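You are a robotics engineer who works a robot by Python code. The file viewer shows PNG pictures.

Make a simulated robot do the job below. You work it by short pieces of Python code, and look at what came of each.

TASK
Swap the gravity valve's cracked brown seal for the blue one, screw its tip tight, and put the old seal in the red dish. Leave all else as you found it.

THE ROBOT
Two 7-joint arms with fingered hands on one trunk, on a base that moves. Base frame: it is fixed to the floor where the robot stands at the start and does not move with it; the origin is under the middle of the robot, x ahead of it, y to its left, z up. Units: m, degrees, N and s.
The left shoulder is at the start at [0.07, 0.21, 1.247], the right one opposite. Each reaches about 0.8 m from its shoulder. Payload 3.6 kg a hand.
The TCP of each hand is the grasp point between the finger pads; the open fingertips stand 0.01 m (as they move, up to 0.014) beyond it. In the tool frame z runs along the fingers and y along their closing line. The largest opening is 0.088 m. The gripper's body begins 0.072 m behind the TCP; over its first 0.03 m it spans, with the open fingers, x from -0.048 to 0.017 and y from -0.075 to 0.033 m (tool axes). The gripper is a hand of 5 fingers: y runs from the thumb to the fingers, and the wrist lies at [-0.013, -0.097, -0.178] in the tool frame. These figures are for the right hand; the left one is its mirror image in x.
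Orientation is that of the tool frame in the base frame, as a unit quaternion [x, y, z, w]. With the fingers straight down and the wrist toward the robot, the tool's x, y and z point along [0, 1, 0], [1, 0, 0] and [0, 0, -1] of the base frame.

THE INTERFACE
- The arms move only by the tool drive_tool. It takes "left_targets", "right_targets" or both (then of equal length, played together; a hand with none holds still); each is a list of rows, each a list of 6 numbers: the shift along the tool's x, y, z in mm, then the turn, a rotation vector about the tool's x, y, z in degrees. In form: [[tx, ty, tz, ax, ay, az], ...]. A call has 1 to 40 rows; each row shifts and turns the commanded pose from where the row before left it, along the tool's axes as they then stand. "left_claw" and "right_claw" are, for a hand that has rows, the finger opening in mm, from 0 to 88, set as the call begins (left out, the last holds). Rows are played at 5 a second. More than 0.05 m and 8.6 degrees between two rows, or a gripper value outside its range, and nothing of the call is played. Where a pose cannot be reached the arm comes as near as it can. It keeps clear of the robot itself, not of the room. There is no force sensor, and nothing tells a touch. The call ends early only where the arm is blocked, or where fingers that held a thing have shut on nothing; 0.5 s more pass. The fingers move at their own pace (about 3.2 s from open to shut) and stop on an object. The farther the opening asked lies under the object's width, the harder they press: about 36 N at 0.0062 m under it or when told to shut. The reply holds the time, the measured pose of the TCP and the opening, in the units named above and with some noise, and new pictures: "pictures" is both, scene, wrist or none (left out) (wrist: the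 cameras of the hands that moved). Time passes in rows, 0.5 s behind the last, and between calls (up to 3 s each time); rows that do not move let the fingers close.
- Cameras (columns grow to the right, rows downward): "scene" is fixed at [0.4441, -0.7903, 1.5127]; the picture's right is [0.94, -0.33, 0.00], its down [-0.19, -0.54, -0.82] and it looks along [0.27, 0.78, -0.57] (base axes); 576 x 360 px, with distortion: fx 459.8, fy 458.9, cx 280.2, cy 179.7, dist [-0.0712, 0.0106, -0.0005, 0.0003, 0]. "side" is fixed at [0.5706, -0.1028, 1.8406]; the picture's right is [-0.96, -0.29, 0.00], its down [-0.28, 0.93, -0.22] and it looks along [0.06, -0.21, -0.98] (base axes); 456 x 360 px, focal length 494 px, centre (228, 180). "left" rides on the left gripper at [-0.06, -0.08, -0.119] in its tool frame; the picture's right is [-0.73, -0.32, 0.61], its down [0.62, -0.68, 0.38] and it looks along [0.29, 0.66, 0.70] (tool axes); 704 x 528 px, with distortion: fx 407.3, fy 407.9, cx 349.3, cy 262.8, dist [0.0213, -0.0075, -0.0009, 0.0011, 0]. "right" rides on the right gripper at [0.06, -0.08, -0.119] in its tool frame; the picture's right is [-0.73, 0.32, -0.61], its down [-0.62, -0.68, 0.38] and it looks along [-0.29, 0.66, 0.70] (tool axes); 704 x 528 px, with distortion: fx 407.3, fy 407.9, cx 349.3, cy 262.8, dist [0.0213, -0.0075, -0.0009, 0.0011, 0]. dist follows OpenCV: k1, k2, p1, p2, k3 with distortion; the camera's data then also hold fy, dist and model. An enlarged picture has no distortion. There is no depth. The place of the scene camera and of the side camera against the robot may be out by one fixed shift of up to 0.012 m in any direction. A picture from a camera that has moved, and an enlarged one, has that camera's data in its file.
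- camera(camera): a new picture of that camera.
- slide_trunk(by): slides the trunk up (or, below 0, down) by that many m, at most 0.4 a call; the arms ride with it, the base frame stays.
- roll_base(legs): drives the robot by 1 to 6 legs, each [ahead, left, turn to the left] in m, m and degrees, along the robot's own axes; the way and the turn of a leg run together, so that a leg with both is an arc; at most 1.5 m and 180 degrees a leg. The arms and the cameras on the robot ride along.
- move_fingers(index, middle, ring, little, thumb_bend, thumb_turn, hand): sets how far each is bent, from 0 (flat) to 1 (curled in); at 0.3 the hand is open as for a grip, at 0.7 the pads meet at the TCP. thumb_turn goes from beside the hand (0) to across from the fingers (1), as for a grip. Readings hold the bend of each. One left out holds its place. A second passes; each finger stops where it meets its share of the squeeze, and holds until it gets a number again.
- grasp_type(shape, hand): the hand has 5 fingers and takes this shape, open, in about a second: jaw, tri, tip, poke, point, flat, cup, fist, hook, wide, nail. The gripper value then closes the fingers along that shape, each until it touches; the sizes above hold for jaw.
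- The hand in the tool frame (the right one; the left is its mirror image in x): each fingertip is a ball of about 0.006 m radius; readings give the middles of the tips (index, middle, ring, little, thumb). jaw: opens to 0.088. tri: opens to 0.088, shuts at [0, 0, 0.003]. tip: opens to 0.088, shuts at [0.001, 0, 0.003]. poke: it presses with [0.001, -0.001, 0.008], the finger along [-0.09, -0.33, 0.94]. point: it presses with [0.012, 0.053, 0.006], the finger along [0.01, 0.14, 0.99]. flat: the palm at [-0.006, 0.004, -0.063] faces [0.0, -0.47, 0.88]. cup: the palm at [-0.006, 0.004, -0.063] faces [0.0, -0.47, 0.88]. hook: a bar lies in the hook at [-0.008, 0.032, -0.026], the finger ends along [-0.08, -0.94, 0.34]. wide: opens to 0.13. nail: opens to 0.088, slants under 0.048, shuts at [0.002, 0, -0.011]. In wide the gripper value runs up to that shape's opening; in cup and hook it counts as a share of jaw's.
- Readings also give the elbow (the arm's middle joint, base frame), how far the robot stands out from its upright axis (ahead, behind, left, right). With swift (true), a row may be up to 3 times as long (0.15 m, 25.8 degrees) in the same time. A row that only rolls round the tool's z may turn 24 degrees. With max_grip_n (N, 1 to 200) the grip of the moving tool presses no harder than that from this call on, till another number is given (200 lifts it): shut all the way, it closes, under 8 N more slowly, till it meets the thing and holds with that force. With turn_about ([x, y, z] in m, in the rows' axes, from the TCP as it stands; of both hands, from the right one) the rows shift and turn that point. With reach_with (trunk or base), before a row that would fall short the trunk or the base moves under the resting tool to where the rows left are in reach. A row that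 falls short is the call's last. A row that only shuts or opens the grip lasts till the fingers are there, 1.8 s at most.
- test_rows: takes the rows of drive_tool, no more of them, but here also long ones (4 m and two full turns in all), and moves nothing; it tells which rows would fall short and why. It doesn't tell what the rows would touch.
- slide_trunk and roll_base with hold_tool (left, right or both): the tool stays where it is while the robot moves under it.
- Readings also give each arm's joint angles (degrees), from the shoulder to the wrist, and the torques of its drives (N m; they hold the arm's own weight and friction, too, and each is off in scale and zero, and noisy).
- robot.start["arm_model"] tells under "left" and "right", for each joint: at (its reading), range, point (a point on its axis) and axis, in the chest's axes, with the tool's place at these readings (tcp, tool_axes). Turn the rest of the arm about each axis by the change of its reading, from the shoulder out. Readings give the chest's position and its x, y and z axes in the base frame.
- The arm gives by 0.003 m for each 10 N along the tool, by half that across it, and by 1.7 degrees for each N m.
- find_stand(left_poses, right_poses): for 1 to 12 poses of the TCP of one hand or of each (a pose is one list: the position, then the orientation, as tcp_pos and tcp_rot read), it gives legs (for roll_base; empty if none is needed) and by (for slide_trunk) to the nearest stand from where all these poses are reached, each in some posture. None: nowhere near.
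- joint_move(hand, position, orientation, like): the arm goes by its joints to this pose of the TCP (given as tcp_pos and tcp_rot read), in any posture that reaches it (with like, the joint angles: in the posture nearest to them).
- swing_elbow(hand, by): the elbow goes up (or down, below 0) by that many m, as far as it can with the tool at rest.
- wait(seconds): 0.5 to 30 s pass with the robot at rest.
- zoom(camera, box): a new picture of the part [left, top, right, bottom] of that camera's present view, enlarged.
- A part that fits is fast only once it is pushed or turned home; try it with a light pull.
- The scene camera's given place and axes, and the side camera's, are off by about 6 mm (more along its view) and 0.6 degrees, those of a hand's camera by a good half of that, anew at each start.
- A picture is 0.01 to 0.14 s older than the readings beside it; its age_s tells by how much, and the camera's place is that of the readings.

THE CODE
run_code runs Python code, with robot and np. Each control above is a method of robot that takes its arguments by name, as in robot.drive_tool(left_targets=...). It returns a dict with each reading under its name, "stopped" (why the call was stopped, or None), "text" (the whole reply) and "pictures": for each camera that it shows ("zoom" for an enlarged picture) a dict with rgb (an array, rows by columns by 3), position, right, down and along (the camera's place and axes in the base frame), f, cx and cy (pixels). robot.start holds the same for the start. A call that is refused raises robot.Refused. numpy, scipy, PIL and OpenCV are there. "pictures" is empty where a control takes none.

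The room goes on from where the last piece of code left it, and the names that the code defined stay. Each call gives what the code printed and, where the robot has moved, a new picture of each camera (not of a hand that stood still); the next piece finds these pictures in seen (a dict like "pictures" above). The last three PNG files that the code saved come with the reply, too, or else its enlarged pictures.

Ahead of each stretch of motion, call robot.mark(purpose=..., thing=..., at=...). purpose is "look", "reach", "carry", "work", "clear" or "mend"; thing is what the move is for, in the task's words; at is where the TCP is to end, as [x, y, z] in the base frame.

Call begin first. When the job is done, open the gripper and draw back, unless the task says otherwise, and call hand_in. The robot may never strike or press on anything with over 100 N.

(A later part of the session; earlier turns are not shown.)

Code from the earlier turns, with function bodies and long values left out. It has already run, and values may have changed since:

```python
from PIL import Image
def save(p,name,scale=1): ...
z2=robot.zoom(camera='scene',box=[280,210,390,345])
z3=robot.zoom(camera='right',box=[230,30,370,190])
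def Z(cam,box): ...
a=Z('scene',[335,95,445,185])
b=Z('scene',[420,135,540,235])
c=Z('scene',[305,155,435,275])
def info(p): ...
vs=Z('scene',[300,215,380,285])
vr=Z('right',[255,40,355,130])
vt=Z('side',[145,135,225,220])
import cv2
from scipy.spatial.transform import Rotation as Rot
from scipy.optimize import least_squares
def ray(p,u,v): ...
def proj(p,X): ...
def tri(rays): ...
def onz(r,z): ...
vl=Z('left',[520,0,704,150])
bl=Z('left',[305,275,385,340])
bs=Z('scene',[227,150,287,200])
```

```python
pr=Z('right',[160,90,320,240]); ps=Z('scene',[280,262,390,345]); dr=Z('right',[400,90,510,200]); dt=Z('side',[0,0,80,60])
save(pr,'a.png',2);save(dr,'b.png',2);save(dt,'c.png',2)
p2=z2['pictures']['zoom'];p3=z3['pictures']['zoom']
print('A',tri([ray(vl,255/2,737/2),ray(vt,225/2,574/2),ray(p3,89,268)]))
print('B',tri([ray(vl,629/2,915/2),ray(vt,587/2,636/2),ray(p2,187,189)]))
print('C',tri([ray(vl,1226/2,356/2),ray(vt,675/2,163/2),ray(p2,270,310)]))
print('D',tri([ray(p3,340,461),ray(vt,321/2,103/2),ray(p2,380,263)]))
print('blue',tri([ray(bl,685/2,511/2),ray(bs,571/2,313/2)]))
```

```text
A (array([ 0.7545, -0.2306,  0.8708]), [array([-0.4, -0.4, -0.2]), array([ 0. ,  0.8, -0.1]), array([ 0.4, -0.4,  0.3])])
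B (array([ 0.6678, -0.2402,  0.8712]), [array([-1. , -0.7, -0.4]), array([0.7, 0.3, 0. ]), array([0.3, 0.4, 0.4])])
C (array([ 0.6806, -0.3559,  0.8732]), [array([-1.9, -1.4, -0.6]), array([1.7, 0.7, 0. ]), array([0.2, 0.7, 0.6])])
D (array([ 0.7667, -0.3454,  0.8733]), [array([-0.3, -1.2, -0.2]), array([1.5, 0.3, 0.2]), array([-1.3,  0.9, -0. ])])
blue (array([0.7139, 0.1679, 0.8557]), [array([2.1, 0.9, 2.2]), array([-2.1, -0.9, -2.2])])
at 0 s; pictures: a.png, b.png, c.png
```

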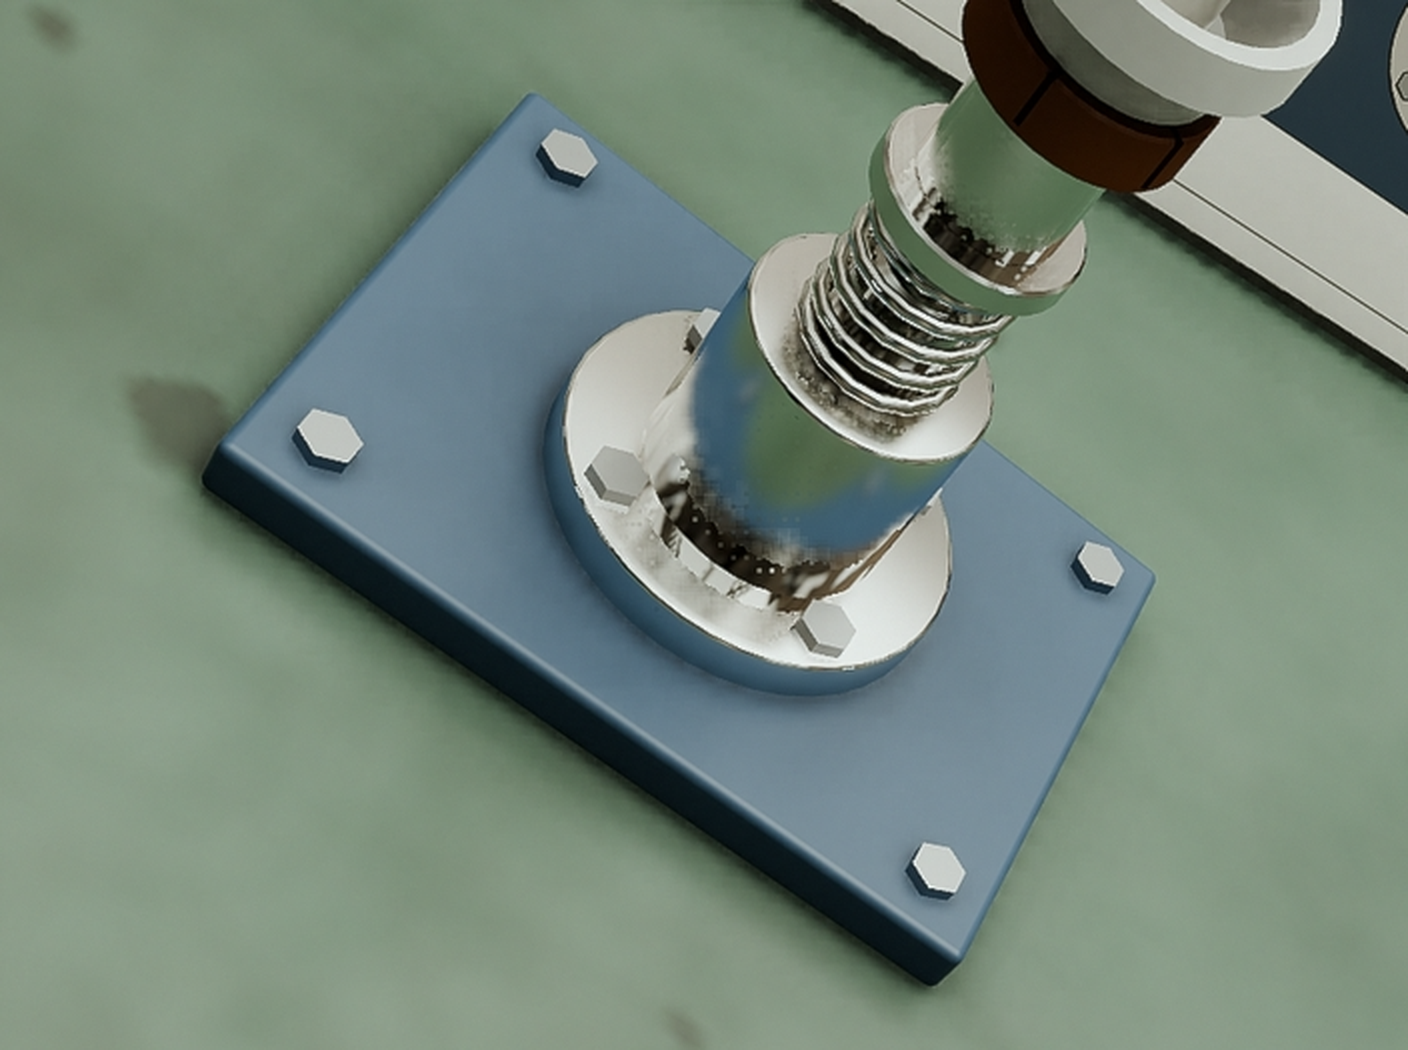

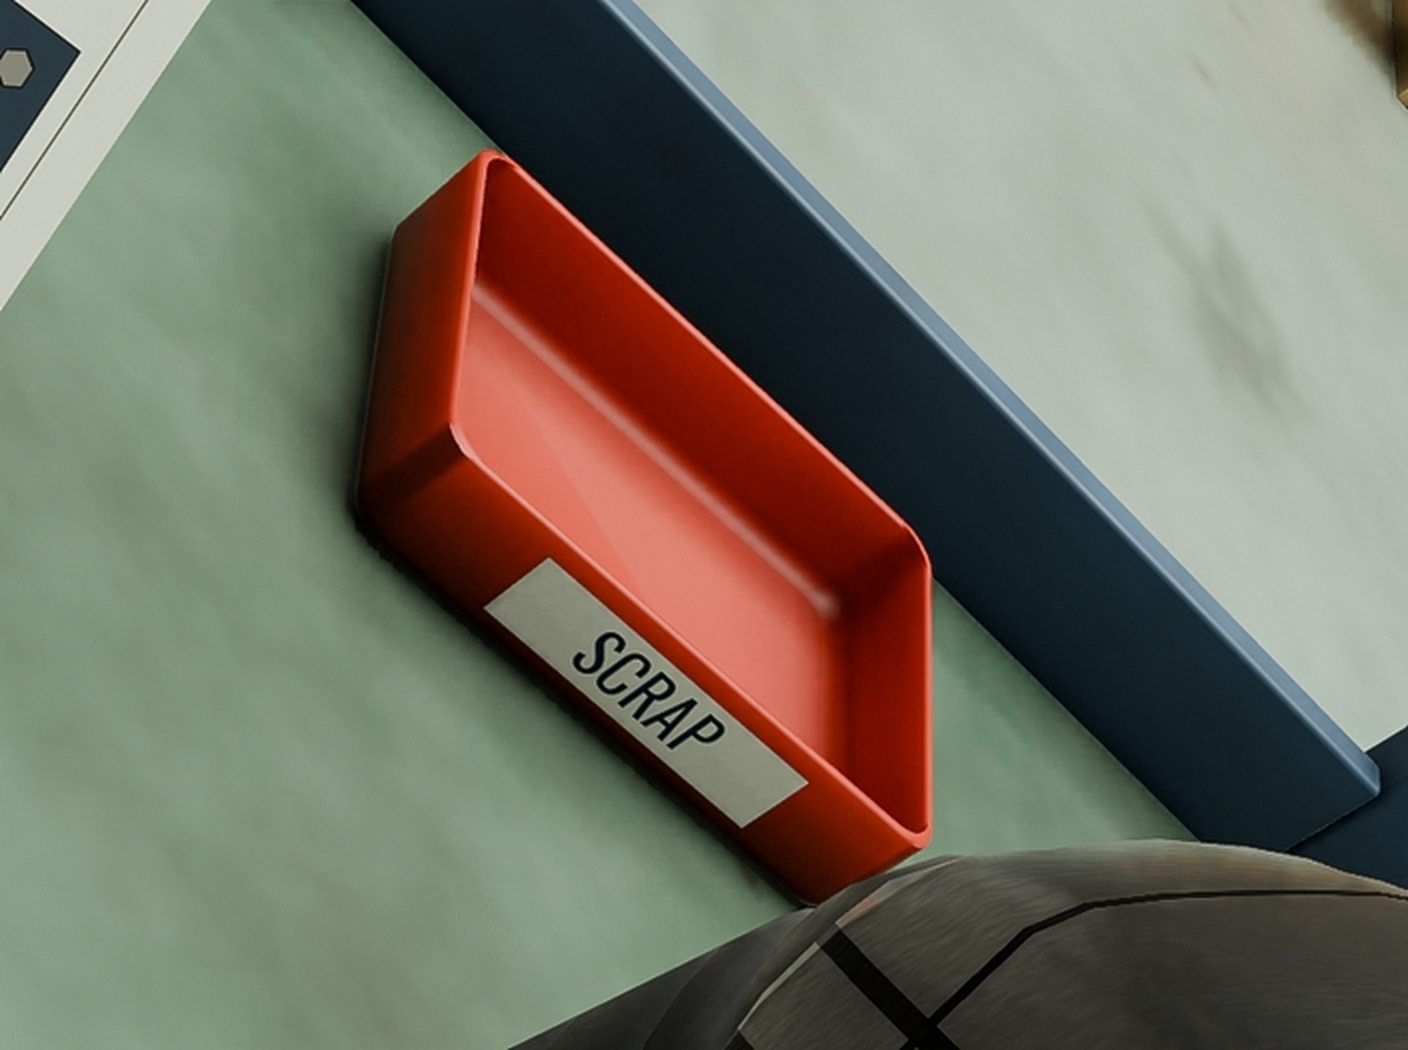

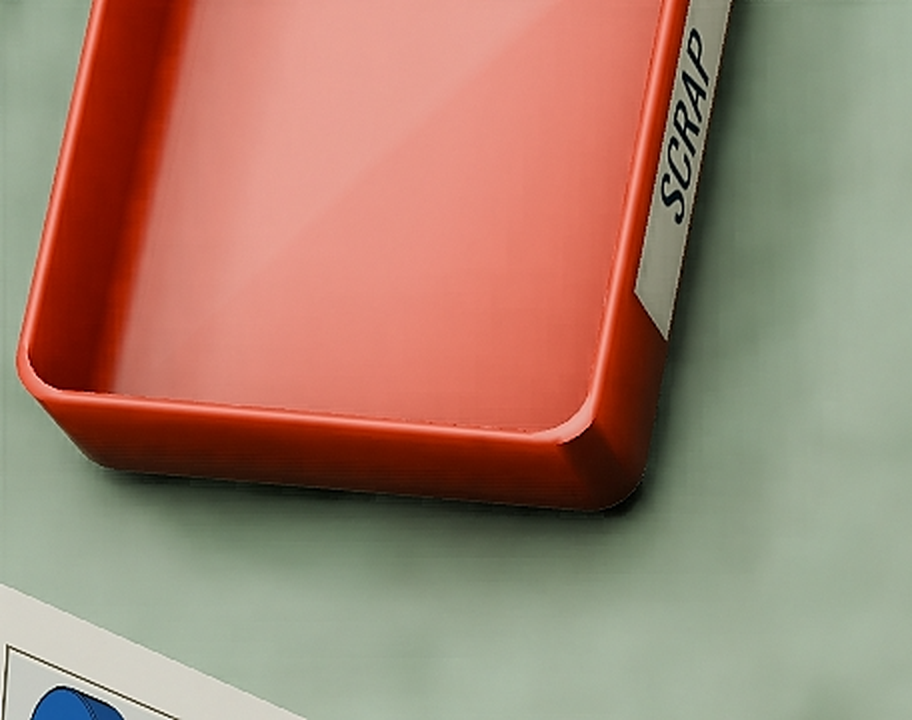

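```python
S0=robot.start['pictures']
print('A',tri([ray(vl,255/2,737/2),ray(vt,225/2,574/2),ray(pr,569/2,152/2)]))
print('B',tri([ray(vl,629/2,915/2),ray(vt,587/2,636/2),ray(p2,187,189),ray(pr,331/2,436/2)]))
print('C',tri([ray(vl,1226/2,356/2),ray(vt,675/2,163/2),ray(p2,270,310),ray(pr,938/2,866/2)]))
print('D',tri([ray(vt,321/2,103/2),ray(p2,380,263),ray(pr,1100/2,563/2)]))
print('plate corner bottom B',tri([ray(vl,643/2,1040/2),ray(pr,203/2,484/2),ray(p2,167,200)]))
print('plate corner bottom C',tri([ray(vl,1359/2,384/2),ray(pr,934/2,985/2),ray(p2,263,342)]))
print('dish label',tri([ray(dr,549/2,558/2),ray(dt,635/2,292/2)]),tri([ray(dr,484/2,607/2),ray(dt,667/2,340/2)]))
print('dish rim',tri([ray(dr,455/2,440/2),ray(dt,585/2,432/2)]),tri([ray(dr,492/2,152/2),ray(dt,27/2,385/2)]))
for uv in [(455,440),(492,152),(925,545),(925,845)]:
    print(onz(ray(dr,uv[0]/2,uv[1]/2),0.892))
print('sheet')
print(tri([ray(S0['scene'],458,319),ray(S0['right'],359,155),ray(S0['side'],116,102)]))
print(tri([ray(S0['scene'],304,205),ray(S0['left'],411,210),ray(S0['side'],112,310)]))
print(tri([ray(S0['scene'],359,86),ray(S0['left'],244,78)]))
print('table edge',[onz(ray(S0['side'],*uv),0.858) for uv in [(297,2),(243,358)]],[onz(ray(S0['right'],*uv),0.858) for uv in [(1,172),(533,485)]],onz(ray(S0['scene'],161,167),0.858))
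def circ(c,r,n=72,ax=None):
    t=np.linspace(0,2*np.pi,n+1)
    if ax is None: e1,e2=np.array([1.,0,0]),np.array([0,1.,0])
    else:
        ax=np.array(ax)/np.linalg.norm(ax);e1=np.cross(ax,[0,1,0.01]);e1/=np.linalg.norm(e1);e2=np.cross(ax,e1)
    return np.array(c)+r*(np.outer(np.cos(t),e1)+np.outer(np.sin(t),e2))
def overlay(p,curves,name,scale=2,pts=()):
    im=np.array(Image.fromarray(p['rgb']).resize((p['rgb'].shape[1]*scale,p['rgb'].shape[0]*scale),Image.LANCZOS))
    for i,c in enumerate(curves):
        uv=proj(p,c)*scale
        cv2.polylines(im,[np.round(uv*16).astype(np.int32)],False,[(255,0,0),(255,0,255),(0,255,255),(255,255,0)][i%4],1,cv2.LINE_AA,4)
    for X in pts:
        u,v=proj(p,X)[0]*scale
        cv2.drawMarker(im,(int(round(u)),int(round(v))),(255,0,0),cv2.MARKER_CROSS,12,1)
    Image.fromarray(im).save(name)
def fitcirc(p,uvs,xy,z0,r0,s=2):
    def f(q):
        return [1000*(np.linalg.norm(onz(ray(p,u/s,v/s),q[0])[:2]-xy)-q[1]) for u,v in uvs]
    o=least_squares(f,[z0,r0],x_scale=0.001);return o.x,np.round(o.fun,2)
top=onz(ray(vr,501,75),1.0512);print(top);xy=top[:2]
print('tip top',fitcirc(vr,[(975,108),(960,128),(1025,193),(1044,172),(985,172),(1020,128)],xy,1.05,.004))
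print('cone base',fitcirc(vr,[(847,190),(870,255),(920,307),(975,328),(1000,322)],xy,1.04,.008))
print('knurl top',fitcirc(vr,[(822,108),(780,160),(820,265),(905,355),(1010,394),(1058,375),(1066,335)],xy,1.04,.013))
print('knurl bot',fitcirc(vr,[(673,305),(688,360),(722,415),(770,468),(830,510),(885,530),(925,528)],xy,1.02,.013))
print('cup top outer',fitcirc(vr,[(620,209),(540,235),(514,300),(545,430),(640,570),(760,665),(880,699),(970,680),(1008,590),(990,505)],xy,1.01,.023))
print('cup top inner',fitcirc(vr,[(640,245),(575,270),(553,330),(590,440),(680,560),(790,640),(880,663),(950,640),(973,570)],xy,1.01,.02))
print('cup rim bottom',fitcirc(vr,[(455,410),(475,495),(540,600),(640,697),(740,757),(830,779),(890,768)],xy,1.0,.023))
print('cup bottom',fitcirc(vr,[(466,545),(490,620),(560,710),(650,772),(730,792)],xy,1.0,.015))
print('seal top',fitcirc(vr,[(440,500),(435,560),(465,640),(525,712),(620,785),(735,820),(790,800)],xy,.99,.018))
print('seal bot',fitcirc(vr,[(370,620),(390,705),(455,800),(540,865),(610,898),(670,905),(715,890)],xy,.98,.018))
print('sleeve flange top',fitcirc(vr,[(310,757),(260,780),(241,830),(270,920),(340,1000),(410,1047),(578,1000)],xy,.95,.018))
```

```text
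A (array([ 0.7545, -0.2306,  0.871 ]), [array([-0.5, -0.3, -0.4]), array([-0. ,  0.9, -0.1]), array([ 0.6, -0.6,  0.5])])
B (array([ 0.668 , -0.2405,  0.8716]), [array([-1.2, -0.4, -0.7]), array([ 0.5,  0.6, -0. ]), array([0. , 0.3, 0.3]), array([ 0.7, -0.5,  0.5])])
C (array([ 0.6806, -0.3559,  0.8733]), [array([-2. , -1.4, -0.6]), array([ 1.7,  0.8, -0. ]), array([0.2, 0.7, 0.5]), array([ 0.1, -0.1,  0.1])])
D (array([ 0.7667, -0.3454,  0.8733]), [array([1.5, 0.4, 0.2]), array([-1.3,  0.9, -0. ]), array([-0.3, -1.3, -0.2])])
plate corner bottom B (array([ 0.6562, -0.2312,  0.856 ]), [array([-0.9, -0. , -0.6]), array([0.9, 0.2, 0.8]), array([-0. , -0.2, -0.2])])
plate corner bottom C (array([ 0.6693, -0.3685,  0.8611]), [array([-2. , -0.3, -1.2]), array([ 0.3, -0.2,  0.3]), array([1.7, 0.5, 0.9])])
dish label (array([ 1.0843, -0.5346,  0.8805]), [array([-0.3, -2.5,  1. ]), array([ 0.3,  2.5, -1. ])]) (array([ 1.0843, -0.5346,  0.8627]), [array([-0.2, -2.4,  0.9]), array([ 0.2,  2.4, -0.9])])
dish rim (array([ 1.0803, -0.5023,  0.8853]), [array([-0.1, -2.1,  0.8]), array([ 0.1,  2.1, -0.8])]) (array([ 1.184 , -0.4829,  0.885 ]), [array([-0.1, -3.1,  1.2]), array([ 0.1,  3.1, -1.2])])
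[ 1.0683 -0.5013  0.892 ]
[ 1.1703 -0.4833  0.892 ]
[ 1.1999 -0.6236  0.892 ]
[ 1.0976 -0.6425  0.892 ]
sheet
(array([ 0.9063, -0.4097,  0.8641]), [array([-1.1,  0.8, -0.3]), array([-0.2, -1.2,  0. ]), array([1.3, 0.4, 0.3])])
(array([ 0.7754, -0.0077,  0.8595]), [array([-1.4, -1. , -1.9]), array([2.1, 1.1, 2.1]), array([-0.7, -0. , -0.1])])
(array([0.9132, 0.0368, 1.1229]), [array([-1.8, -1.9, -6. ]), array([1.8, 1.9, 6. ])])
table edge [array([ 0.6038, -0.7491,  0.858 ]), array([0.5091, 0.0043, 0.858 ])] [array([ 0.5321, -0.1558,  0.858 ]), array([ 0.6143, -0.9038,  0.858 ])] [0.479  0.2651 0.858 ]
[ 0.7179 -0.2932  1.0512]
tip top (array([1.0512, 0.0041]), array([-0.28, -0.07, -0.1 , -0.08,  0.23,  0.3 ]))
cone base (array([1.0409, 0.0077]), array([-0.1 , -0.07,  0.12, -0.05,  0.1 ]))
knurl top (array([1.0404, 0.0137]), array([-0.21, -0.14, -0.07,  0.24, -0.19,  0.16,  0.2 ]))
knurl bot (array([1.0253, 0.014 ]), array([-0.06, -0.05, -0.12,  0.05,  0.07,  0.09,  0.02]))
cup top outer (array([1.0172, 0.0243]), array([-0.24, -0.27, -0.46, -0.4 ,  0.48,  0.71, -0.35, -0.27,  0.17,  0.62]))
cup top inner (array([1.0175, 0.0204]), array([-0.19, -0.15, -0.01, -0.52, -0.05,  0.38,  0.19,  0.19,  0.15]))
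cup rim bottom (array([1.0077, 0.0242]), array([-0.32, -0.04, -0.04, -0.04,  0.15,  0.17,  0.12]))
cup bottom (array([0.9965, 0.0168]), array([-0.25, -0.14, -0.02,  0.12,  0.29]))
seal top (array([0.9953, 0.019 ]), array([-0.25,  0.12,  0.38, -0.15, -0.25,  0.06,  0.09]))
seal bot (array([0.9842, 0.0192]), array([-0.32, -0.13,  0.15, -0.14,  0.14,  0.17,  0.13]))
sleeve flange top (array([0.9575, 0.017 ]), array([-0.48,  0.06,  0.37,  0.14, -0.26, -0.13,  0.3 ]))
at 0 s; pictures: none, as the robot has not moved
```

```python
AM=robot.start['arm_model']
def fk(h,q,full=False):
    m=AM[h];R=np.eye(3);t=np.zeros(3);pts=[]
    for i in range(7):
        p=np.array(m['point'][i]);a=np.array(m['axis'][i]);a=a/np.linalg.norm(a)
        pts.append(R@p+t)
        th=np.radians(q[i]-m['at'][i]);K=np.array([[0,-a[2],a[1]],[a[2],0,-a[0]],[-a[1],a[0],0]])
        Ri=np.eye(3)+np.sin(th)*K+(1-np.cos(th))*K@K
        t=R@(p-Ri@p)+t;R=R@Ri
    P=R@np.array(m['tcp'])+t;T=R@np.array(m['tool_axes']).T
    return (P,T,pts) if full else (P,T)
RD=np.array([[0,1,0],[1,0,0],[0,0,-1.]]).T
def Rz(a): return Rot.from_euler('z',a,degrees=True).as_matrix()
def Rdown(yaw,tilt=0): return Rz(yaw)@Rot.from_euler('y',-tilt,degrees=True).as_matrix()@RD
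def ik(h,P,T,q0,marg=3):
    rg=np.array(AM[h]['range']);lo=rg[:,0]+marg;hi=rg[:,1]-marg
    q0=np.clip(q0,lo+1e-3,hi-1e-3)
    def f(q):
        p,t=fk(h,q)
        return np.r_[(p-P)*1000,np.degrees(Rot.from_matrix(t@T.T).as_rotvec())*3,(q-q0)*0.01]
    o=least_squares(f,q0,bounds=(lo,hi),max_nfev=40)
    return o.x,np.linalg.norm(o.fun[:6])
for z in (0.15,0.25,0.35): print(z,[onz(ray(S0['side'],*uv),z) for uv in [(326,320),(320,358),(365,294),(455,310)]])
import time
def yawrange(h,Pc,y0):
    q,e=ik(h,Pc,Rdown(y0),np.array(AM[h]['at']))
    if e>1:
        q,e=ik(h,Pc,Rdown(y0),np.array([60,60,-40,100,-90 if h=='right' else 90,56 if h=='right' else -56,-120 if h=='right' else 120]))
        if e>1: return None
    out=[]
    for s in (-1,1):
        qq=q.copy();y=y0
        while abs(y-y0)<200:
            q2,e=ik(h,Pc,Rdown(y+s*10),qq)
            if e>1: break
            qq=q2;y+=s*10
        out.append(y)
    return out
V=np.array([0.7177,-0.293,1.033])
t0=time.time()
for bx,by in [(0.2,-0.25),(0.28,-0.27),(0.35,-0.29)]:
    for cz in (1.247,1.39):
        Pc=V-np.array([bx,by,cz])
        print(bx,by,cz,'R',yawrange('right',Pc,40),'L',yawrange('left',Pc,-40),time.time()-t0)
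def pose(P,T): return list(map(float,P))+list(map(float,Rot.from_matrix(T).as_quat()))
r=robot.find_stand(left_poses=[pose([0.714,0.168,0.866],Rdown(-20)),pose(V,Rdown(-40))],right_poses=[pose(V,Rdown(40)),pose([1.135,-0.565,0.885],Rdown(0,20))]);print(r['text'])
r=robot.find_stand(right_poses=[pose([0.714,0.168,0.866],Rdown(60)),pose(V,Rdown(40)),pose([1.135,-0.565,0.885],Rdown(0,20))]);print(r['text'])
a=Z('left',[300,380,560,528]);b=Z('right',[230,340,560,528]);c=Z('scene',[0,0,300,360])
```

```text
0.15 [array([ 0.2361, -0.1106,  0.15  ]), array([0.2257, 0.0101, 0.15  ]), array([ 0.1319, -0.2288,  0.15  ]), array([-0.1651, -0.2636,  0.15  ])]
0.25 [array([ 0.2559, -0.1101,  0.25  ]), array([0.2461, 0.0035, 0.25  ]), array([ 0.1579, -0.2213,  0.25  ]), array([-0.1216, -0.2541,  0.25  ])]
0.35 [array([ 0.2756, -0.1097,  0.35  ]), array([ 0.2665, -0.0032,  0.35  ]), array([ 0.1838, -0.2139,  0.35  ]), array([-0.078 , -0.2446,  0.35  ])]
0.2 -0.25 1.247 R [-80, 50] L [-130, 60] 1.0443730354309082
0.2 -0.25 1.39 R [-80, 60] L [-130, 60] 2.1982181072235107
0.28 -0.27 1.247 R [-100, 60] L [-160, 70] 3.3286876678466797
0.28 -0.27 1.39 R [-100, 70] L [-180, 70] 4.711099624633789
0.35 -0.29 1.247 R [-160, 80] L [-200, 80] 6.219013214111328
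0.35 -0.29 1.39 R [-160, 90] L [-240, 40] 7.6099464893341064
legs: [[0.45, -0.3, 0.0]]
by: -0.2
legs: [[0.3, -0.3, 0.0], [0.0, 0.0, 60.0]]
by: -0.3
at 0 s; pictures: scene, side, 020_zoom.png, 021_zoom.png, 022_zoom.png
```

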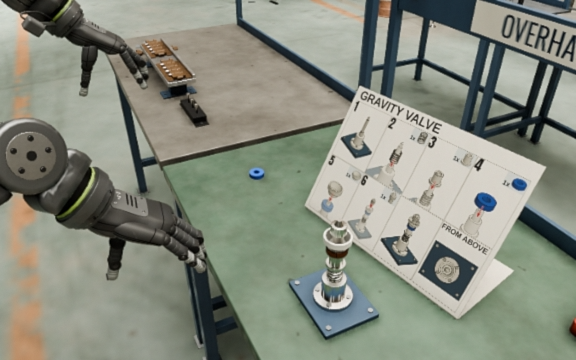

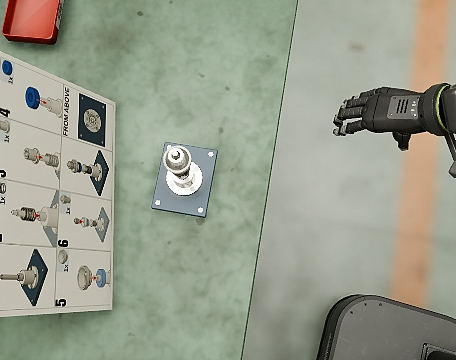

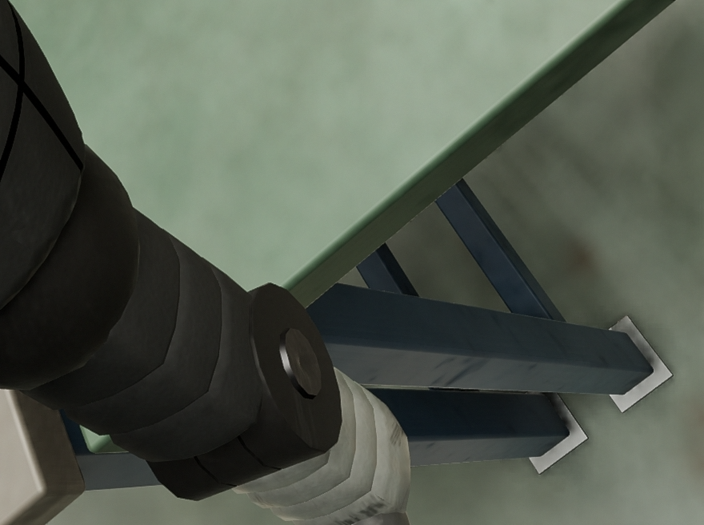

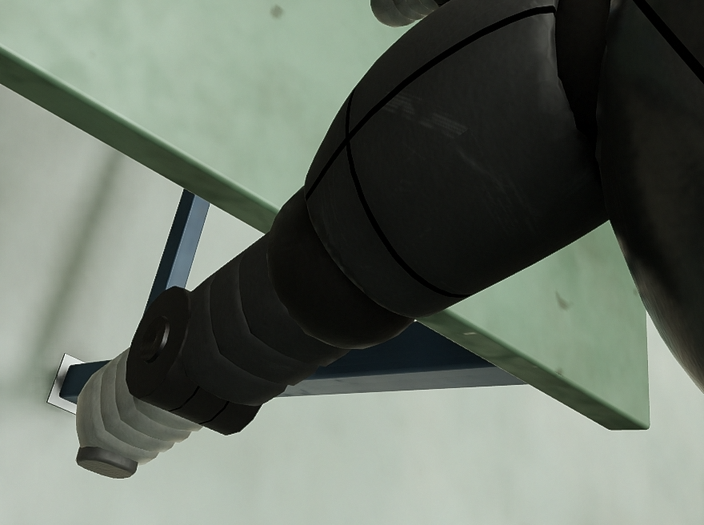

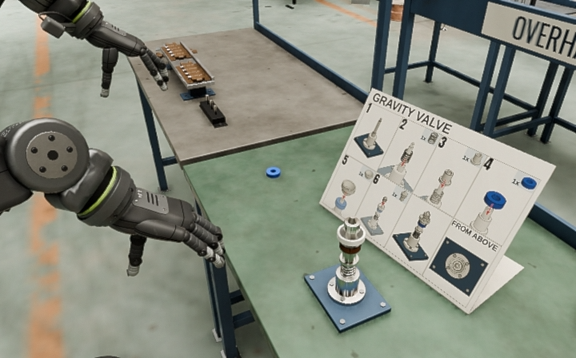

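```python
def rows_from(P0,R0,poses):
    rows=[]
    for P,R in poses:
        rows.append([float(v) for v in np.r_[R0.T@(np.array(P)-P0)*1000,np.degrees(Rot.from_matrix(R0.T@R).as_rotvec())]])
        P0,R0=np.array(P),R
    return rows
last=robot.start
def cur(h,r=None):
    r=r or last
    return np.array(r[h+'_tcp_pos'],float),Rot.from_quat(r[h+'_tcp_rot']).as_matrix()
def emu(P,R,st):
    bx,by,hd,dz=st
    return Rz(-hd)@(np.array(P)-[bx,by,dz]),Rz(-hd)@R
for st in [(0.33,-0.35,15,0),(0.33,-0.35,15,0.14),(0.33,-0.25,7,0.14)]:
    for seq in (range(0,181,15),range(0,-181,-15)):
        ps_=[emu(V+[0,0,0.0],Rdown(y),st) for y in seq]
        Pl,Rl=emu([0.62,0.05,1.15],Rdown(20),st)
        rr=rows_from(*cur('right'),[cur('right')]+ps_); ll=rows_from(*cur('left'),[(Pl,Rl)]*len(rr))
        r=robot.test_rows(right_targets=rr,left_targets=ll);print(st,seq,r['text'])
def yr2(h,st,q0,y0):
    def I(y,q):
        P,R=emu(V,Rdown(y),st);return ik(h,P-[0,0,1.247],R,q)
    q,e=I(y0,np.array(q0,float));out=[np.round(q)]
    for s in (-1,1):
        qq=q.copy();y=y0
        while abs(y-y0)<200:
            q2,e=I(y+s*10,qq)
            if e>1: break
            qq=q2;y+=s*10
        out.append((y,np.round(qq)))
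    return out
for st in [(0.33,-0.35,15,0),(0.33,-0.35,15,0.14),(0.33,-0.25,7,0.14)]:
    print(st,yr2('right',st,[28,104,-23,127,82,-56,37],40))
```

```text
(0.33, -0.35, 15, 0) range(0, 181, 15) left hand would fall short: row 1, 2, 3, 4, 5, 6, 7, 8, 9, 10, 11, 12, 13, 14 (row 1: joint 3, 4, 6 at its end (1 is at the shoulder); short by 0.021 m and 0.0 degrees; another posture of the arm reaches the last pose; with reach_with the robot looks for a place from which the rows are in reach)
right hand would fall short: row 2, 9, 10, 11, 12, 13, 14 (row 2: joint 4, 6 at its end (1 is at the shoulder); short by 0.175 m and 7.0 degrees; the last pose is in reach with the trunk moved by 0.05 m; with reach_with the robot looks for a place from which the rows are in reach)
left fingertips at the last pose, as now bent (base frame): [[0.431, 0.311, 1.148], [0.431, 0.325, 1.147], [0.43, 0.339, 1.15], [0.427, 0.352, 1.166], [0.332, 0.308, 1.149]]
right fingertips at the last pose, as now bent (base frame): [[0.34, -0.037, 1.029], [0.343, -0.023, 1.028], [0.346, -0.009, 1.031], [0.352, 0.003, 1.047], [0.437, -0.057, 1.03]]
(0.33, -0.35, 15, 0) range(0, -181, -15) left hand would fall short: row 1, 2, 3, 4, 5, 6, 7, 8, 9, 10, 11, 12, 13, 14 (row 1: joint 3, 4, 6 at its end (1 is at the shoulder); short by 0.021 m and 0.0 degrees; another posture of the arm reaches the last pose; with reach_with the robot looks for a place from which the rows are in reach)
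right hand would fall short: row 2 (row 2: joint 4, 6 at its end (1 is at the shoulder); short by 0.175 m and 7.0 degrees; the last pose is in reach with the trunk moved by 0.05 m; with reach_with the robot looks for a place from which the rows are in reach)
left fingertips at the last pose, as now bent (base frame): [[0.431, 0.311, 1.148], [0.431, 0.325, 1.147], [0.43, 0.339, 1.15], [0.427, 0.352, 1.166], [0.332, 0.308, 1.149]]
right fingertips at the last pose, as now bent (base frame): [[0.34, -0.037, 1.029], [0.343, -0.023, 1.028], [0.346, -0.009, 1.031], [0.352, 0.003, 1.047], [0.437, -0.057, 1.03]]
(0.33, -0.35, 15, 0.14) range(0, 181, 15) left hand would fall short: row 1, 2 (row 1: joint 4 at its end (1 is at the shoulder); short by 0.198 m and 2.0 degrees; another posture of the arm reaches the last pose; with reach_with the robot looks for a place from which the rows are in reach)
right hand would fall short: row 9, 10, 11, 12, 13, 14 (row 9: joint 3 at its end (1 is at the shoulder); short by 0.0 m and 5.0 degrees; another posture of the arm reaches the last pose; with reach_with the robot looks for a place from which the rows are in reach)
left fingertips at the last pose, as now bent (base frame): [[0.431, 0.311, 1.008], [0.431, 0.325, 1.007], [0.43, 0.339, 1.01], [0.427, 0.352, 1.026], [0.332, 0.308, 1.009]]
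right fingertips at the last pose, as now bent (base frame): [[0.341, -0.037, 0.889], [0.343, -0.023, 0.888], [0.347, -0.009, 0.891], [0.352, 0.003, 0.907], [0.438, -0.058, 0.89]]
(0.33, -0.35, 15, 0.14) range(0, -181, -15) left hand would fall short: row 1, 2 (row 1: joint 4 at its end (1 is at the shoulder); short by 0.198 m and 2.0 degrees; another posture of the arm reaches the last pose; with reach_with the robot looks for a place from which the rows are in reach)
left fingertips at the last pose, as now bent (base frame): [[0.431, 0.311, 1.008], [0.431, 0.325, 1.007], [0.43, 0.339, 1.01], [0.427, 0.352, 1.026], [0.332, 0.308, 1.009]]
right fingertips at the last pose, as now bent (base frame): [[0.341, -0.037, 0.889], [0.343, -0.023, 0.888], [0.347, -0.009, 0.891], [0.352, 0.003, 0.907], [0.438, -0.058, 0.89]]
(0.33, -0.25, 7, 0.14) range(0, 181, 15) left hand would fall short: row 1, 2, 3, 4, 5, 6, 7, 8, 9, 10, 11, 12, 13, 14 (row 1: joint 4 at its end (1 is at the shoulder); short by 0.21 m and 7.0 degrees; the last pose is in reach with the trunk moved by 0.15 m; with reach_with the robot looks for a place from which the rows are in reach)
right hand would fall short: row 9, 10, 11, 12, 13, 14 (row 9: joint 3, 7 at its end (1 is at the shoulder); short by 0.001 m and 15.0 degrees; another posture of the arm reaches the last pose; with reach_with the robot looks for a place from which the rows are in reach)
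left fingertips at the last pose, as now bent (base frame): [[0.372, 0.269, 1.008], [0.37, 0.283, 1.007], [0.366, 0.297, 1.01], [0.362, 0.309, 1.026], [0.274, 0.252, 1.009]]
right fingertips at the last pose, as now bent (base frame): [[0.33, -0.088, 0.889], [0.331, -0.074, 0.888], [0.333, -0.06, 0.891], [0.336, -0.048, 0.907], [0.429, -0.095, 0.89]]
(0.33, -0.25, 7, 0.14) range(0, -181, -15) left hand would fall short: row 1, 2, 3, 4, 5, 6, 7, 8, 9, 10, 11, 12, 13, 14 (row 1: joint 4 at its end (1 is at the shoulder); short by 0.21 m and 7.0 degrees; the last pose is in reach with the trunk moved by 0.15 m; with reach_with the robot looks for a place from which the rows are in reach)
left fingertips at the last pose, as now bent (base frame): [[0.372, 0.269, 1.008], [0.37, 0.283, 1.007], [0.366, 0.297, 1.01], [0.362, 0.309, 1.026], [0.274, 0.252, 1.009]]
right fingertips at the last pose, as now bent (base frame): [[0.33, -0.088, 0.889], [0.331, -0.074, 0.888], [0.333, -0.06, 0.891], [0.336, -0.048, 0.907], [0.429, -0.095, 0.89]]
(0.33, -0.35, 15, 0) [array([ 85.,  41., -94., 139.,  46., -78.,  77.]), (-80, array([ 133.,  -14., -140.,  104.,  134.,  -72.,  169.])), (210, array([ 122.,    0., -141.,   91.,  159.,  -78., -149.]))]
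(0.33, -0.35, 15, 0.14) [array([ 30.,  37., -65., 127.,  16., -78.,  50.]), (-30, array([ 102.,   -3., -136.,  114.,   70.,  -78.,  167.])), (240, array([  98.,   -4., -137.,   84.,  127.,  -78., -158.]))]
(0.33, -0.25, 7, 0.14) [array([ 23.,  46., -57., 131.,  24., -69.,  36.]), (-30, array([ 102.,    5., -141.,  124.,   57.,  -78.,  166.])), (240, array([  99.,    3., -136.,   94.,  117.,  -78., -159.]))]
at 0 s; pictures: scene, side
```

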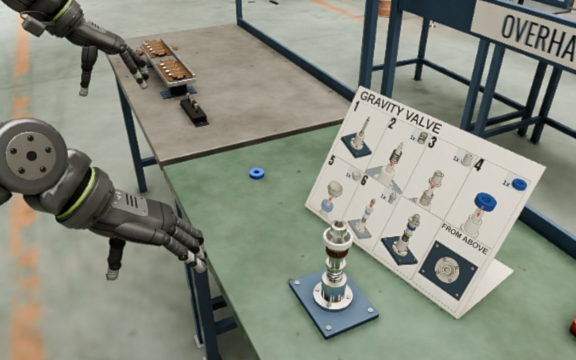

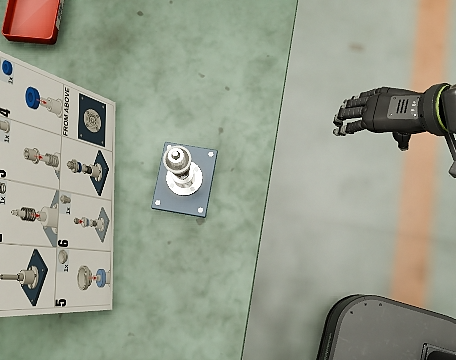

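```python
for i in range(3):
    r=robot.camera(camera='right');print(list(r.keys()) if i==0 else '',r.get('right_tcp_pos'),r.get('time'),r['pictures']['right']['position'],r['pictures']['right']['along'])
print(r['text'])
BOLT={'A':np.array([0.7545,-0.2306,0.872]),'B':np.array([0.668,-0.2405,0.872]),'C':np.array([0.6806,-0.3559,0.872]),'D':np.array([0.7667,-0.3454,0.872])}
def ZX(cam,X,half,full=None):
    full=full or robot.camera(camera=cam)['pictures'][cam]
    H,W=full['rgb'].shape[:2]
    if (np.array(X)-full['position'])@np.array(full['along'])<0.02: return None
    u,v=proj(full,X)[0]
    if not(0<u<W and 0<v<H): return None
    return Z(cam,[int(max(0,u-half)),int(max(0,v-half*H/W)),int(min(W,u+half)),int(min(H,v+half*H/W))])
def boltfind(p,X):
    u,v=proj(p,X)[0]
    c=proj(p,circ(X,0.0048));area=cv2.contourArea(c.astype(np.float32))
    im=cv2.GaussianBlur(p['rgb'].astype(np.float32),(0,0),0.8)
    rad=np.sqrt(area/np.pi)
    best=None
    red=im[...,0]
    for th in (110,130,150,170,190):
        m=((red>th)&(im[...,2]-im[...,0]<28)&(im[...,1]-im[...,0]<18)).astype(np.uint8)
        n,lab,st,ce=cv2.connectedComponentsWithStats(m)
        for i in range(1,n):
            d=np.hypot(ce[i][0]-u,ce[i][1]-v);a=st[i,4]/area
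            if d<2.5*rad and 0.7<a<1.3:
                if best is None or abs(a-0.92)<abs(best[2]-0.92): best=(ce[i][0]+.5,ce[i][1]+.5,a)
    return best
OBS=[];VIEW=[0]
def slim(p): return {k:v for k,v in p.items() if k!='rgb'}
def bolts(cam,name=None):
    full=robot.camera(camera=cam)['pictures'][cam];tiles=[];VIEW[0]+=1
    for k,X in BOLT.items():
        p=ZX(cam,X,55,full)
        if p is None: continue
        b=boltfind(p,X)
        u,v=b[:2] if b else proj(p,X)[0]
        im=p['rgb'].copy()
        if b:
            OBS.append(dict(cam=cam,view=VIEW[0],k=k,p=slim(p),uv=b[:2]));cv2.drawMarker(im,(int(u),int(v)),(255,0,0),cv2.MARKER_CROSS,9,1)
            print(cam,VIEW[0],k,'area %.2f'%b[2],onz(ray(p,u,v),0.872))
        tiles.append(np.array(Image.fromarray(im).crop((int(u)-75,int(v)-75,int(u)+75,int(v)+75))))
    while len(tiles)<4: tiles.append(np.zeros((150,150,3),np.uint8))
    return np.hstack(tiles)
Image.fromarray(np.vstack([bolts(c) for c in ('scene','side','left','right')])).save('a.png')
```

```text
['stopped', 'text', 'taken', 'pictures'] None None [ 0.3473 -0.317   1.2494] [ 0.6562 -0.2888 -0.6971]
 None None [ 0.3473 -0.317   1.2494] [ 0.6562 -0.2888 -0.6971]
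 None None [ 0.3473 -0.317   1.2494] [ 0.6562 -0.2888 -0.6971]
taken
scene 1 B area 0.92 [ 0.6682 -0.2407  0.872 ]
scene 1 C area 0.89 [ 0.6816 -0.354   0.872 ]
scene 1 D area 0.93 [ 0.7663 -0.3442  0.872 ]
side 2 A area 0.96 [ 0.7543 -0.2295  0.872 ]
side 2 B area 0.97 [ 0.6685 -0.2399  0.872 ]
side 2 C area 0.96 [ 0.6824 -0.3556  0.872 ]
left 3 A area 0.91 [ 0.7531 -0.2303  0.872 ]
left 3 B area 0.94 [ 0.6661 -0.2403  0.872 ]
left 3 C area 0.94 [ 0.6792 -0.3577  0.872 ]
left 3 D area 0.86 [ 0.7662 -0.3479  0.872 ]
right 4 A area 0.94 [ 0.7545 -0.2314  0.872 ]
right 4 B area 0.93 [ 0.6688 -0.2409  0.872 ]
right 4 C area 0.91 [ 0.6819 -0.3564  0.872 ]
right 4 D area 0.91 [ 0.7677 -0.347   0.872 ]
at 0 s; pictures: a.png
```

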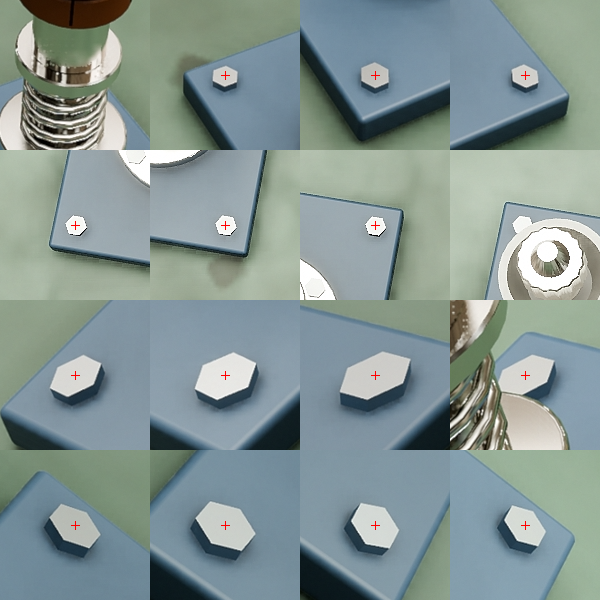

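```python
OBS=[o for o in OBS if not(o['view']==3 and o['k']=='D')]
def show(r,hs=('left','right')):
    global last
    last=r
    print('t',r['time'],'stopped',r['stopped'],'chest',r['chest position'],'base',r['robot x, y, heading'])
    for h in hs:
        P,R=cur(h,r)
        print(h,P,'yaw %.1f'%np.degrees(np.arctan2(R[1,1],R[0,1])),'z',R[:,2],'open',r[h+'_opening'],r[h+'_shape'],'bend',r[h+'_bend'])
        print('   q',r[h+'_joint angles'],'tq',r[h+'_joint torques'],'elbow',r[h+'_elbow'])
        print('   tips',r[h+'_fingertips'])
robot.mark(purpose='reach',thing="the valve's tip",at=[0.718,-0.293,1.036])
r=robot.slide_trunk(by=0.13);show(r)
r=robot.roll_base(legs=[[0.305,-0.375,15]]);show(r);print(r['text'])
```

```text
t 2.2 stopped None chest [0.0029, -0.003, 1.3781] base [0.004, -0.0017, 0.4]
left [ 0.4104 -0.0118  1.3434] yaw 0.0 z [-0.0014  0.0014 -1.    ] open 0.0879 jaw bend [0.3, 0.3, 0.3, 0.3, 0.3, 0.97]
   q [137.7, 19.1, -105.9, 120.0, 92.8, -74.4, 99.1] tq [11.13, 2.08, 3.9, -3.13, -0.32, -0.28, 0.1] elbow [0.2758, 0.2872, 1.5932]
   tips [[-0.0054, 0.0486, 0.0024], [0.0087, 0.0505, 0.0029], [0.0234, 0.0499, 0.0001], [0.0362, 0.0483, -0.0152], [0.0003, -0.0509, 0.0005]]
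right [ 0.4257 -0.3777  1.2605] yaw 0.0 z [-0.0042  0.0014 -1.    ] open 0.0878 jaw bend [0.3, 0.3, 0.3, 0.3, 0.3, 0.97]
   q [28.9, 104.4, -23.7, 127.2, -97.8, 56.0, -142.5] tq [4.32, 10.07, 5.82, -2.52, -0.15, -0.45, -0.1] elbow [0.0601, -0.5069, 1.4471]
   tips [[0.0048, 0.0483, 0.0016], [-0.0093, 0.0499, 0.0028], [-0.0233, 0.0497, 0.0002], [-0.0361, 0.0482, -0.0154], [-0.0001, -0.0503, 0.0006]]
t 5.2 stopped None chest [0.3462, -0.3223, 1.3779] base [0.3441, -0.3216, 15.0]
left [ 0.7443 -0.2274  1.3444] yaw 15.0 z [ 0.0012  0.0016 -1.    ] open 0.0879 jaw bend [0.3, 0.3, 0.3, 0.3, 0.3, 0.97]
   q [137.8, 19.2, -105.9, 120.1, 92.9, -74.4, 99.0] tq [10.1, 1.35, 3.22, -2.92, -0.43, -0.18, 0.08] elbow [0.5406, 0.023, 1.5925]
   tips [[-0.0054, 0.0486, 0.0024], [0.0087, 0.0505, 0.0029], [0.0234, 0.0499, 0.0001], [0.0362, 0.0483, -0.0152], [0.0003, -0.0509, 0.0005]]
right [ 0.8545 -0.5755  1.2629] yaw 15.0 z [ 0.  0. -1.] open 0.0878 jaw bend [0.3, 0.3, 0.3, 0.3, 0.3, 0.97]
   q [28.9, 104.3, -23.4, 127.2, -97.9, 56.2, -142.4] tq [3.73, 8.83, 4.82, -2.97, -0.2, -0.59, -0.04] elbow [0.5376, -0.7989, 1.4482]
   tips [[0.0048, 0.0483, 0.0016], [-0.0093, 0.0499, 0.0028], [-0.0233, 0.0497, 0.0002], [-0.0361, 0.0482, -0.0154], [-0.0001, -0.0503, 0.0006]]
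time: 5.2
left_tcp_pos: [0.7443, -0.2274, 1.3444]
left_tcp_rot: [0.609, 0.793, 0.001, 0.0]
left_opening: 0.0879
left_shape: jaw
left_bend: [0.3, 0.3, 0.3, 0.3, 0.3, 0.97]
left_fingertips: [[-0.0054, 0.0486, 0.0024], [0.0087, 0.0505, 0.0029], [0.0234, 0.0499, 0.0001], [0.0362, 0.0483, -0.0152], [0.0003, -0.0509, 0.0005]]
left_joint angles: [137.8, 19.2, -105.9, 120.1, 92.9, -74.4, 99.0]
left_joint torques: [10.1, 1.35, 3.22, -2.92, -0.43, -0.18, 0.08]
left_elbow: [0.5406, 0.023, 1.5925]
right_tcp_pos: [0.8545, -0.5755, 1.2629]
right_tcp_rot: [0.609, 0.794, 0.0, 0.0]
right_opening: 0.0878
right_shape: jaw
right_bend: [0.3, 0.3, 0.3, 0.3, 0.3, 0.97]
right_fingertips: [[0.0048, 0.0483, 0.0016], [-0.0093, 0.0499, 0.0028], [-0.0233, 0.0497, 0.0002], [-0.0361, 0.0482, -0.0154], [-0.0001, -0.0503, 0.0006]]
right_joint angles: [28.9, 104.3, -23.4, 127.2, -97.9, 56.2, -142.4]
right_joint torques: [3.73, 8.83, 4.82, -2.97, -0.2, -0.59, -0.04]
right_elbow: [0.5376, -0.7989, 1.4482]
trunk travel left (down, up): [-0.913, 0.027]
robot x, y, heading: [0.3441, -0.3216, 15.0]
stands out: [0.489, 0.267, 0.349, 0.582]
chest position: [0.3462, -0.3223, 1.3779]
chest axes: [[0.966, 0.2585, -0.0005], [-0.2585, 0.966, -0.0003], [0.0004, 0.0004, 1.0]]
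at 5 s; pictures: scene, right, left, side
```

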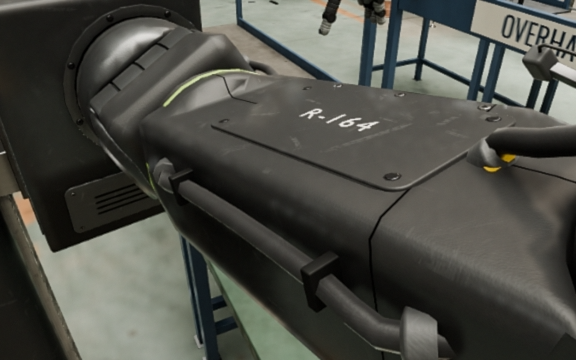

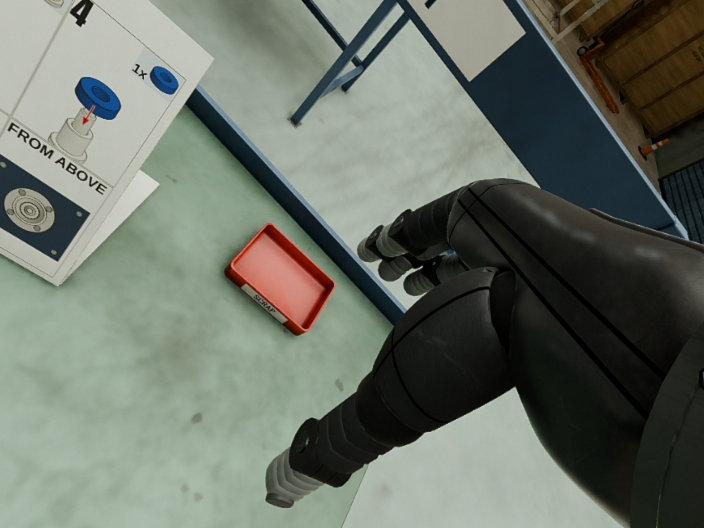

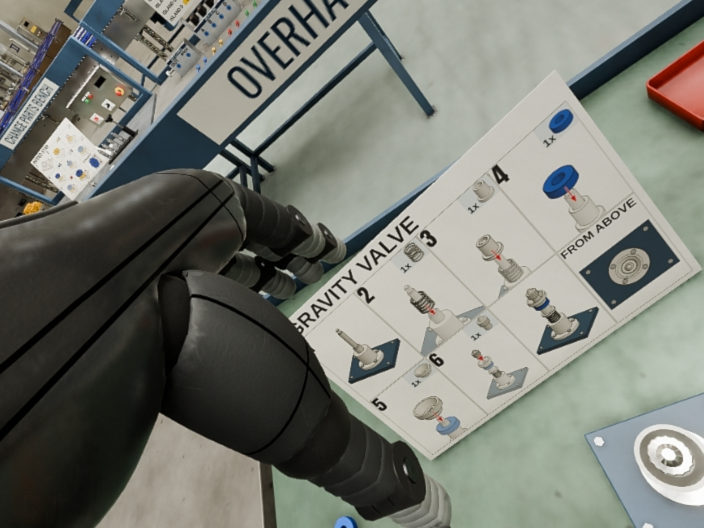

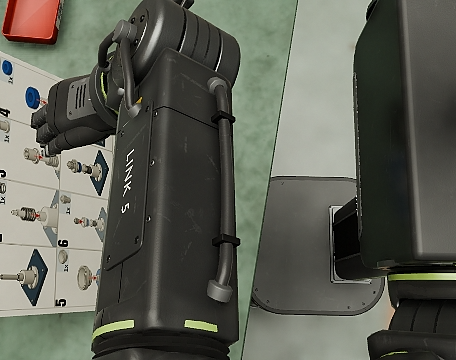

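```python
for c in('left','right'): info(seen[c])
CAMT={'right':(np.array([0.06,-0.08,-0.119])),'left':np.array([-0.06,-0.08,-0.119])}
def camR(p): return np.array([p['right'],p['down'],p['along']]).T
for c in('left','right'):
    print(c,'R in tool at start\n',RD.T@camR(S0[c]),'\nnow\n',Rdown(15).T@camR(seen[c]))
t=bolts('left')
tl1=ZX('left',[0.7177,-0.293,1.051],60);save(tl1,'a.png',2)
for uv in [(269,223),(335,283),(306,333),(229,265)]: print(onz(ray(seen['right'],*uv),0.885))
def test(**k):
    kw={h+'_targets':rows_from(*cur(h),v) for h,v in k.items()}
    print('\n'.join(l for l in robot.test_rows(**kw)['text'].split('\n') if 'fingertips' not in l))
from scipy.spatial.transform import Slerp
def lin(A,B,n):
    s=Slerp([0,1],Rot.from_matrix([A[1],B[1]]))
    return [(np.array(A[0])+(np.array(B[0])-A[0])*t,s(t).as_matrix()) for t in np.linspace(0,1,n+1)[1:]]
for Pl,yl in [([0.70,0.0,1.28],-30),([0.70,0.02,1.28],-20),([0.72,0.03,1.25],-40)]:
    test(left=lin(cur('left'),(Pl,Rdown(yl)),10))
Ll=lin(cur('left'),([0.70,0.02,1.28],Rdown(-20)),10)
for y0 in (-120,-100,-60):
    R_=lin(cur('right'),(V+[0,0,0.06],Rdown(y0)),10)+[(V,Rdown(y)) for y in range(y0,121,10)]
    print(y0,len(R_));test(right=R_,left=Ll+[Ll[-1]]*(len(R_)-10))
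```

```text
{'position': [0.6832, -0.3054, 1.464], 'right': [-0.1232, -0.7849, -0.6074], 'down': [-0.8194, 0.4258, -0.384], 'along': [0.5599, 0.4503, -0.6955], 'f': 407.3, 'cx': 349.3, 'cy': 262.8, 'fy': 407.9, 'dist': [0.0213, -0.0075, -0.0009, 0.0011, 0.0], 'model': 'radial', 'age_s': 0.025, 'rgb': (528, 704, 3)}
{'position': [0.762, -0.5376, 1.3818], 'right': [0.5011, -0.616, 0.6078], 'down': [-0.4958, -0.78, -0.3818], 'along': [0.7092, -0.11, -0.6963], 'f': 407.3, 'cx': 349.3, 'cy': 262.8, 'fy': 407.9, 'dist': [0.0213, -0.0075, -0.0009, 0.0011, 0.0], 'model': 'radial', 'age_s': 0.032, 'rgb': (528, 704, 3)}
left R in tool at start
 [[-0.7259  0.623   0.2912]
 [-0.3228 -0.6826  0.6556]
 [ 0.6073  0.382   0.6967]] 
now
 [[-0.7263  0.6234  0.29  ]
 [-0.3221 -0.6813  0.6574]
 [ 0.6074  0.384   0.6955]]
right R in tool at start
 [[-0.7267 -0.6232 -0.2888]
 [ 0.3237 -0.6816  0.6562]
 [-0.6058  0.3835  0.6971]] 
now
 [[-0.7247 -0.6251 -0.2898]
 [ 0.3246 -0.6808  0.6566]
 [-0.6078  0.3818  0.6963]]
left 5 A area 0.97 [ 0.7456 -0.2286  0.872 ]
left 5 B area 0.85 [ 0.6593 -0.2386  0.872 ]
[ 1.1822 -0.4818  0.885 ]
[ 1.2119 -0.6233  0.885 ]
[ 1.1049 -0.645   0.885 ]
[ 1.0782 -0.4994  0.885 ]
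every row is in reach
every row is in reach
every row is in reach
-120 35
right hand would fall short: row 34, 35 (row 34: joint 3, 7 at its end (1 is at the shoulder); short by 0.002 m and 7.0 degrees; another posture of the arm reaches the last pose; with reach_with the robot looks for a place from which the rows are in reach)
-100 33
right hand would fall short: row 32, 33 (row 32: joint 3, 7 at its end (1 is at the shoulder); short by 0.002 m and 7.0 degrees; another posture of the arm reaches the last pose; with reach_with the robot looks for a place from which the rows are in reach)
-60 29
right hand would fall short: row 28, 29 (row 28: joint 3, 7 at its end (1 is at the shoulder); short by 0.003 m and 7.0 degrees; another posture of the arm reaches the last pose; with reach_with the robot looks for a place from which the rows are in reach)
at 5 s; pictures: scene, side, a.png
```

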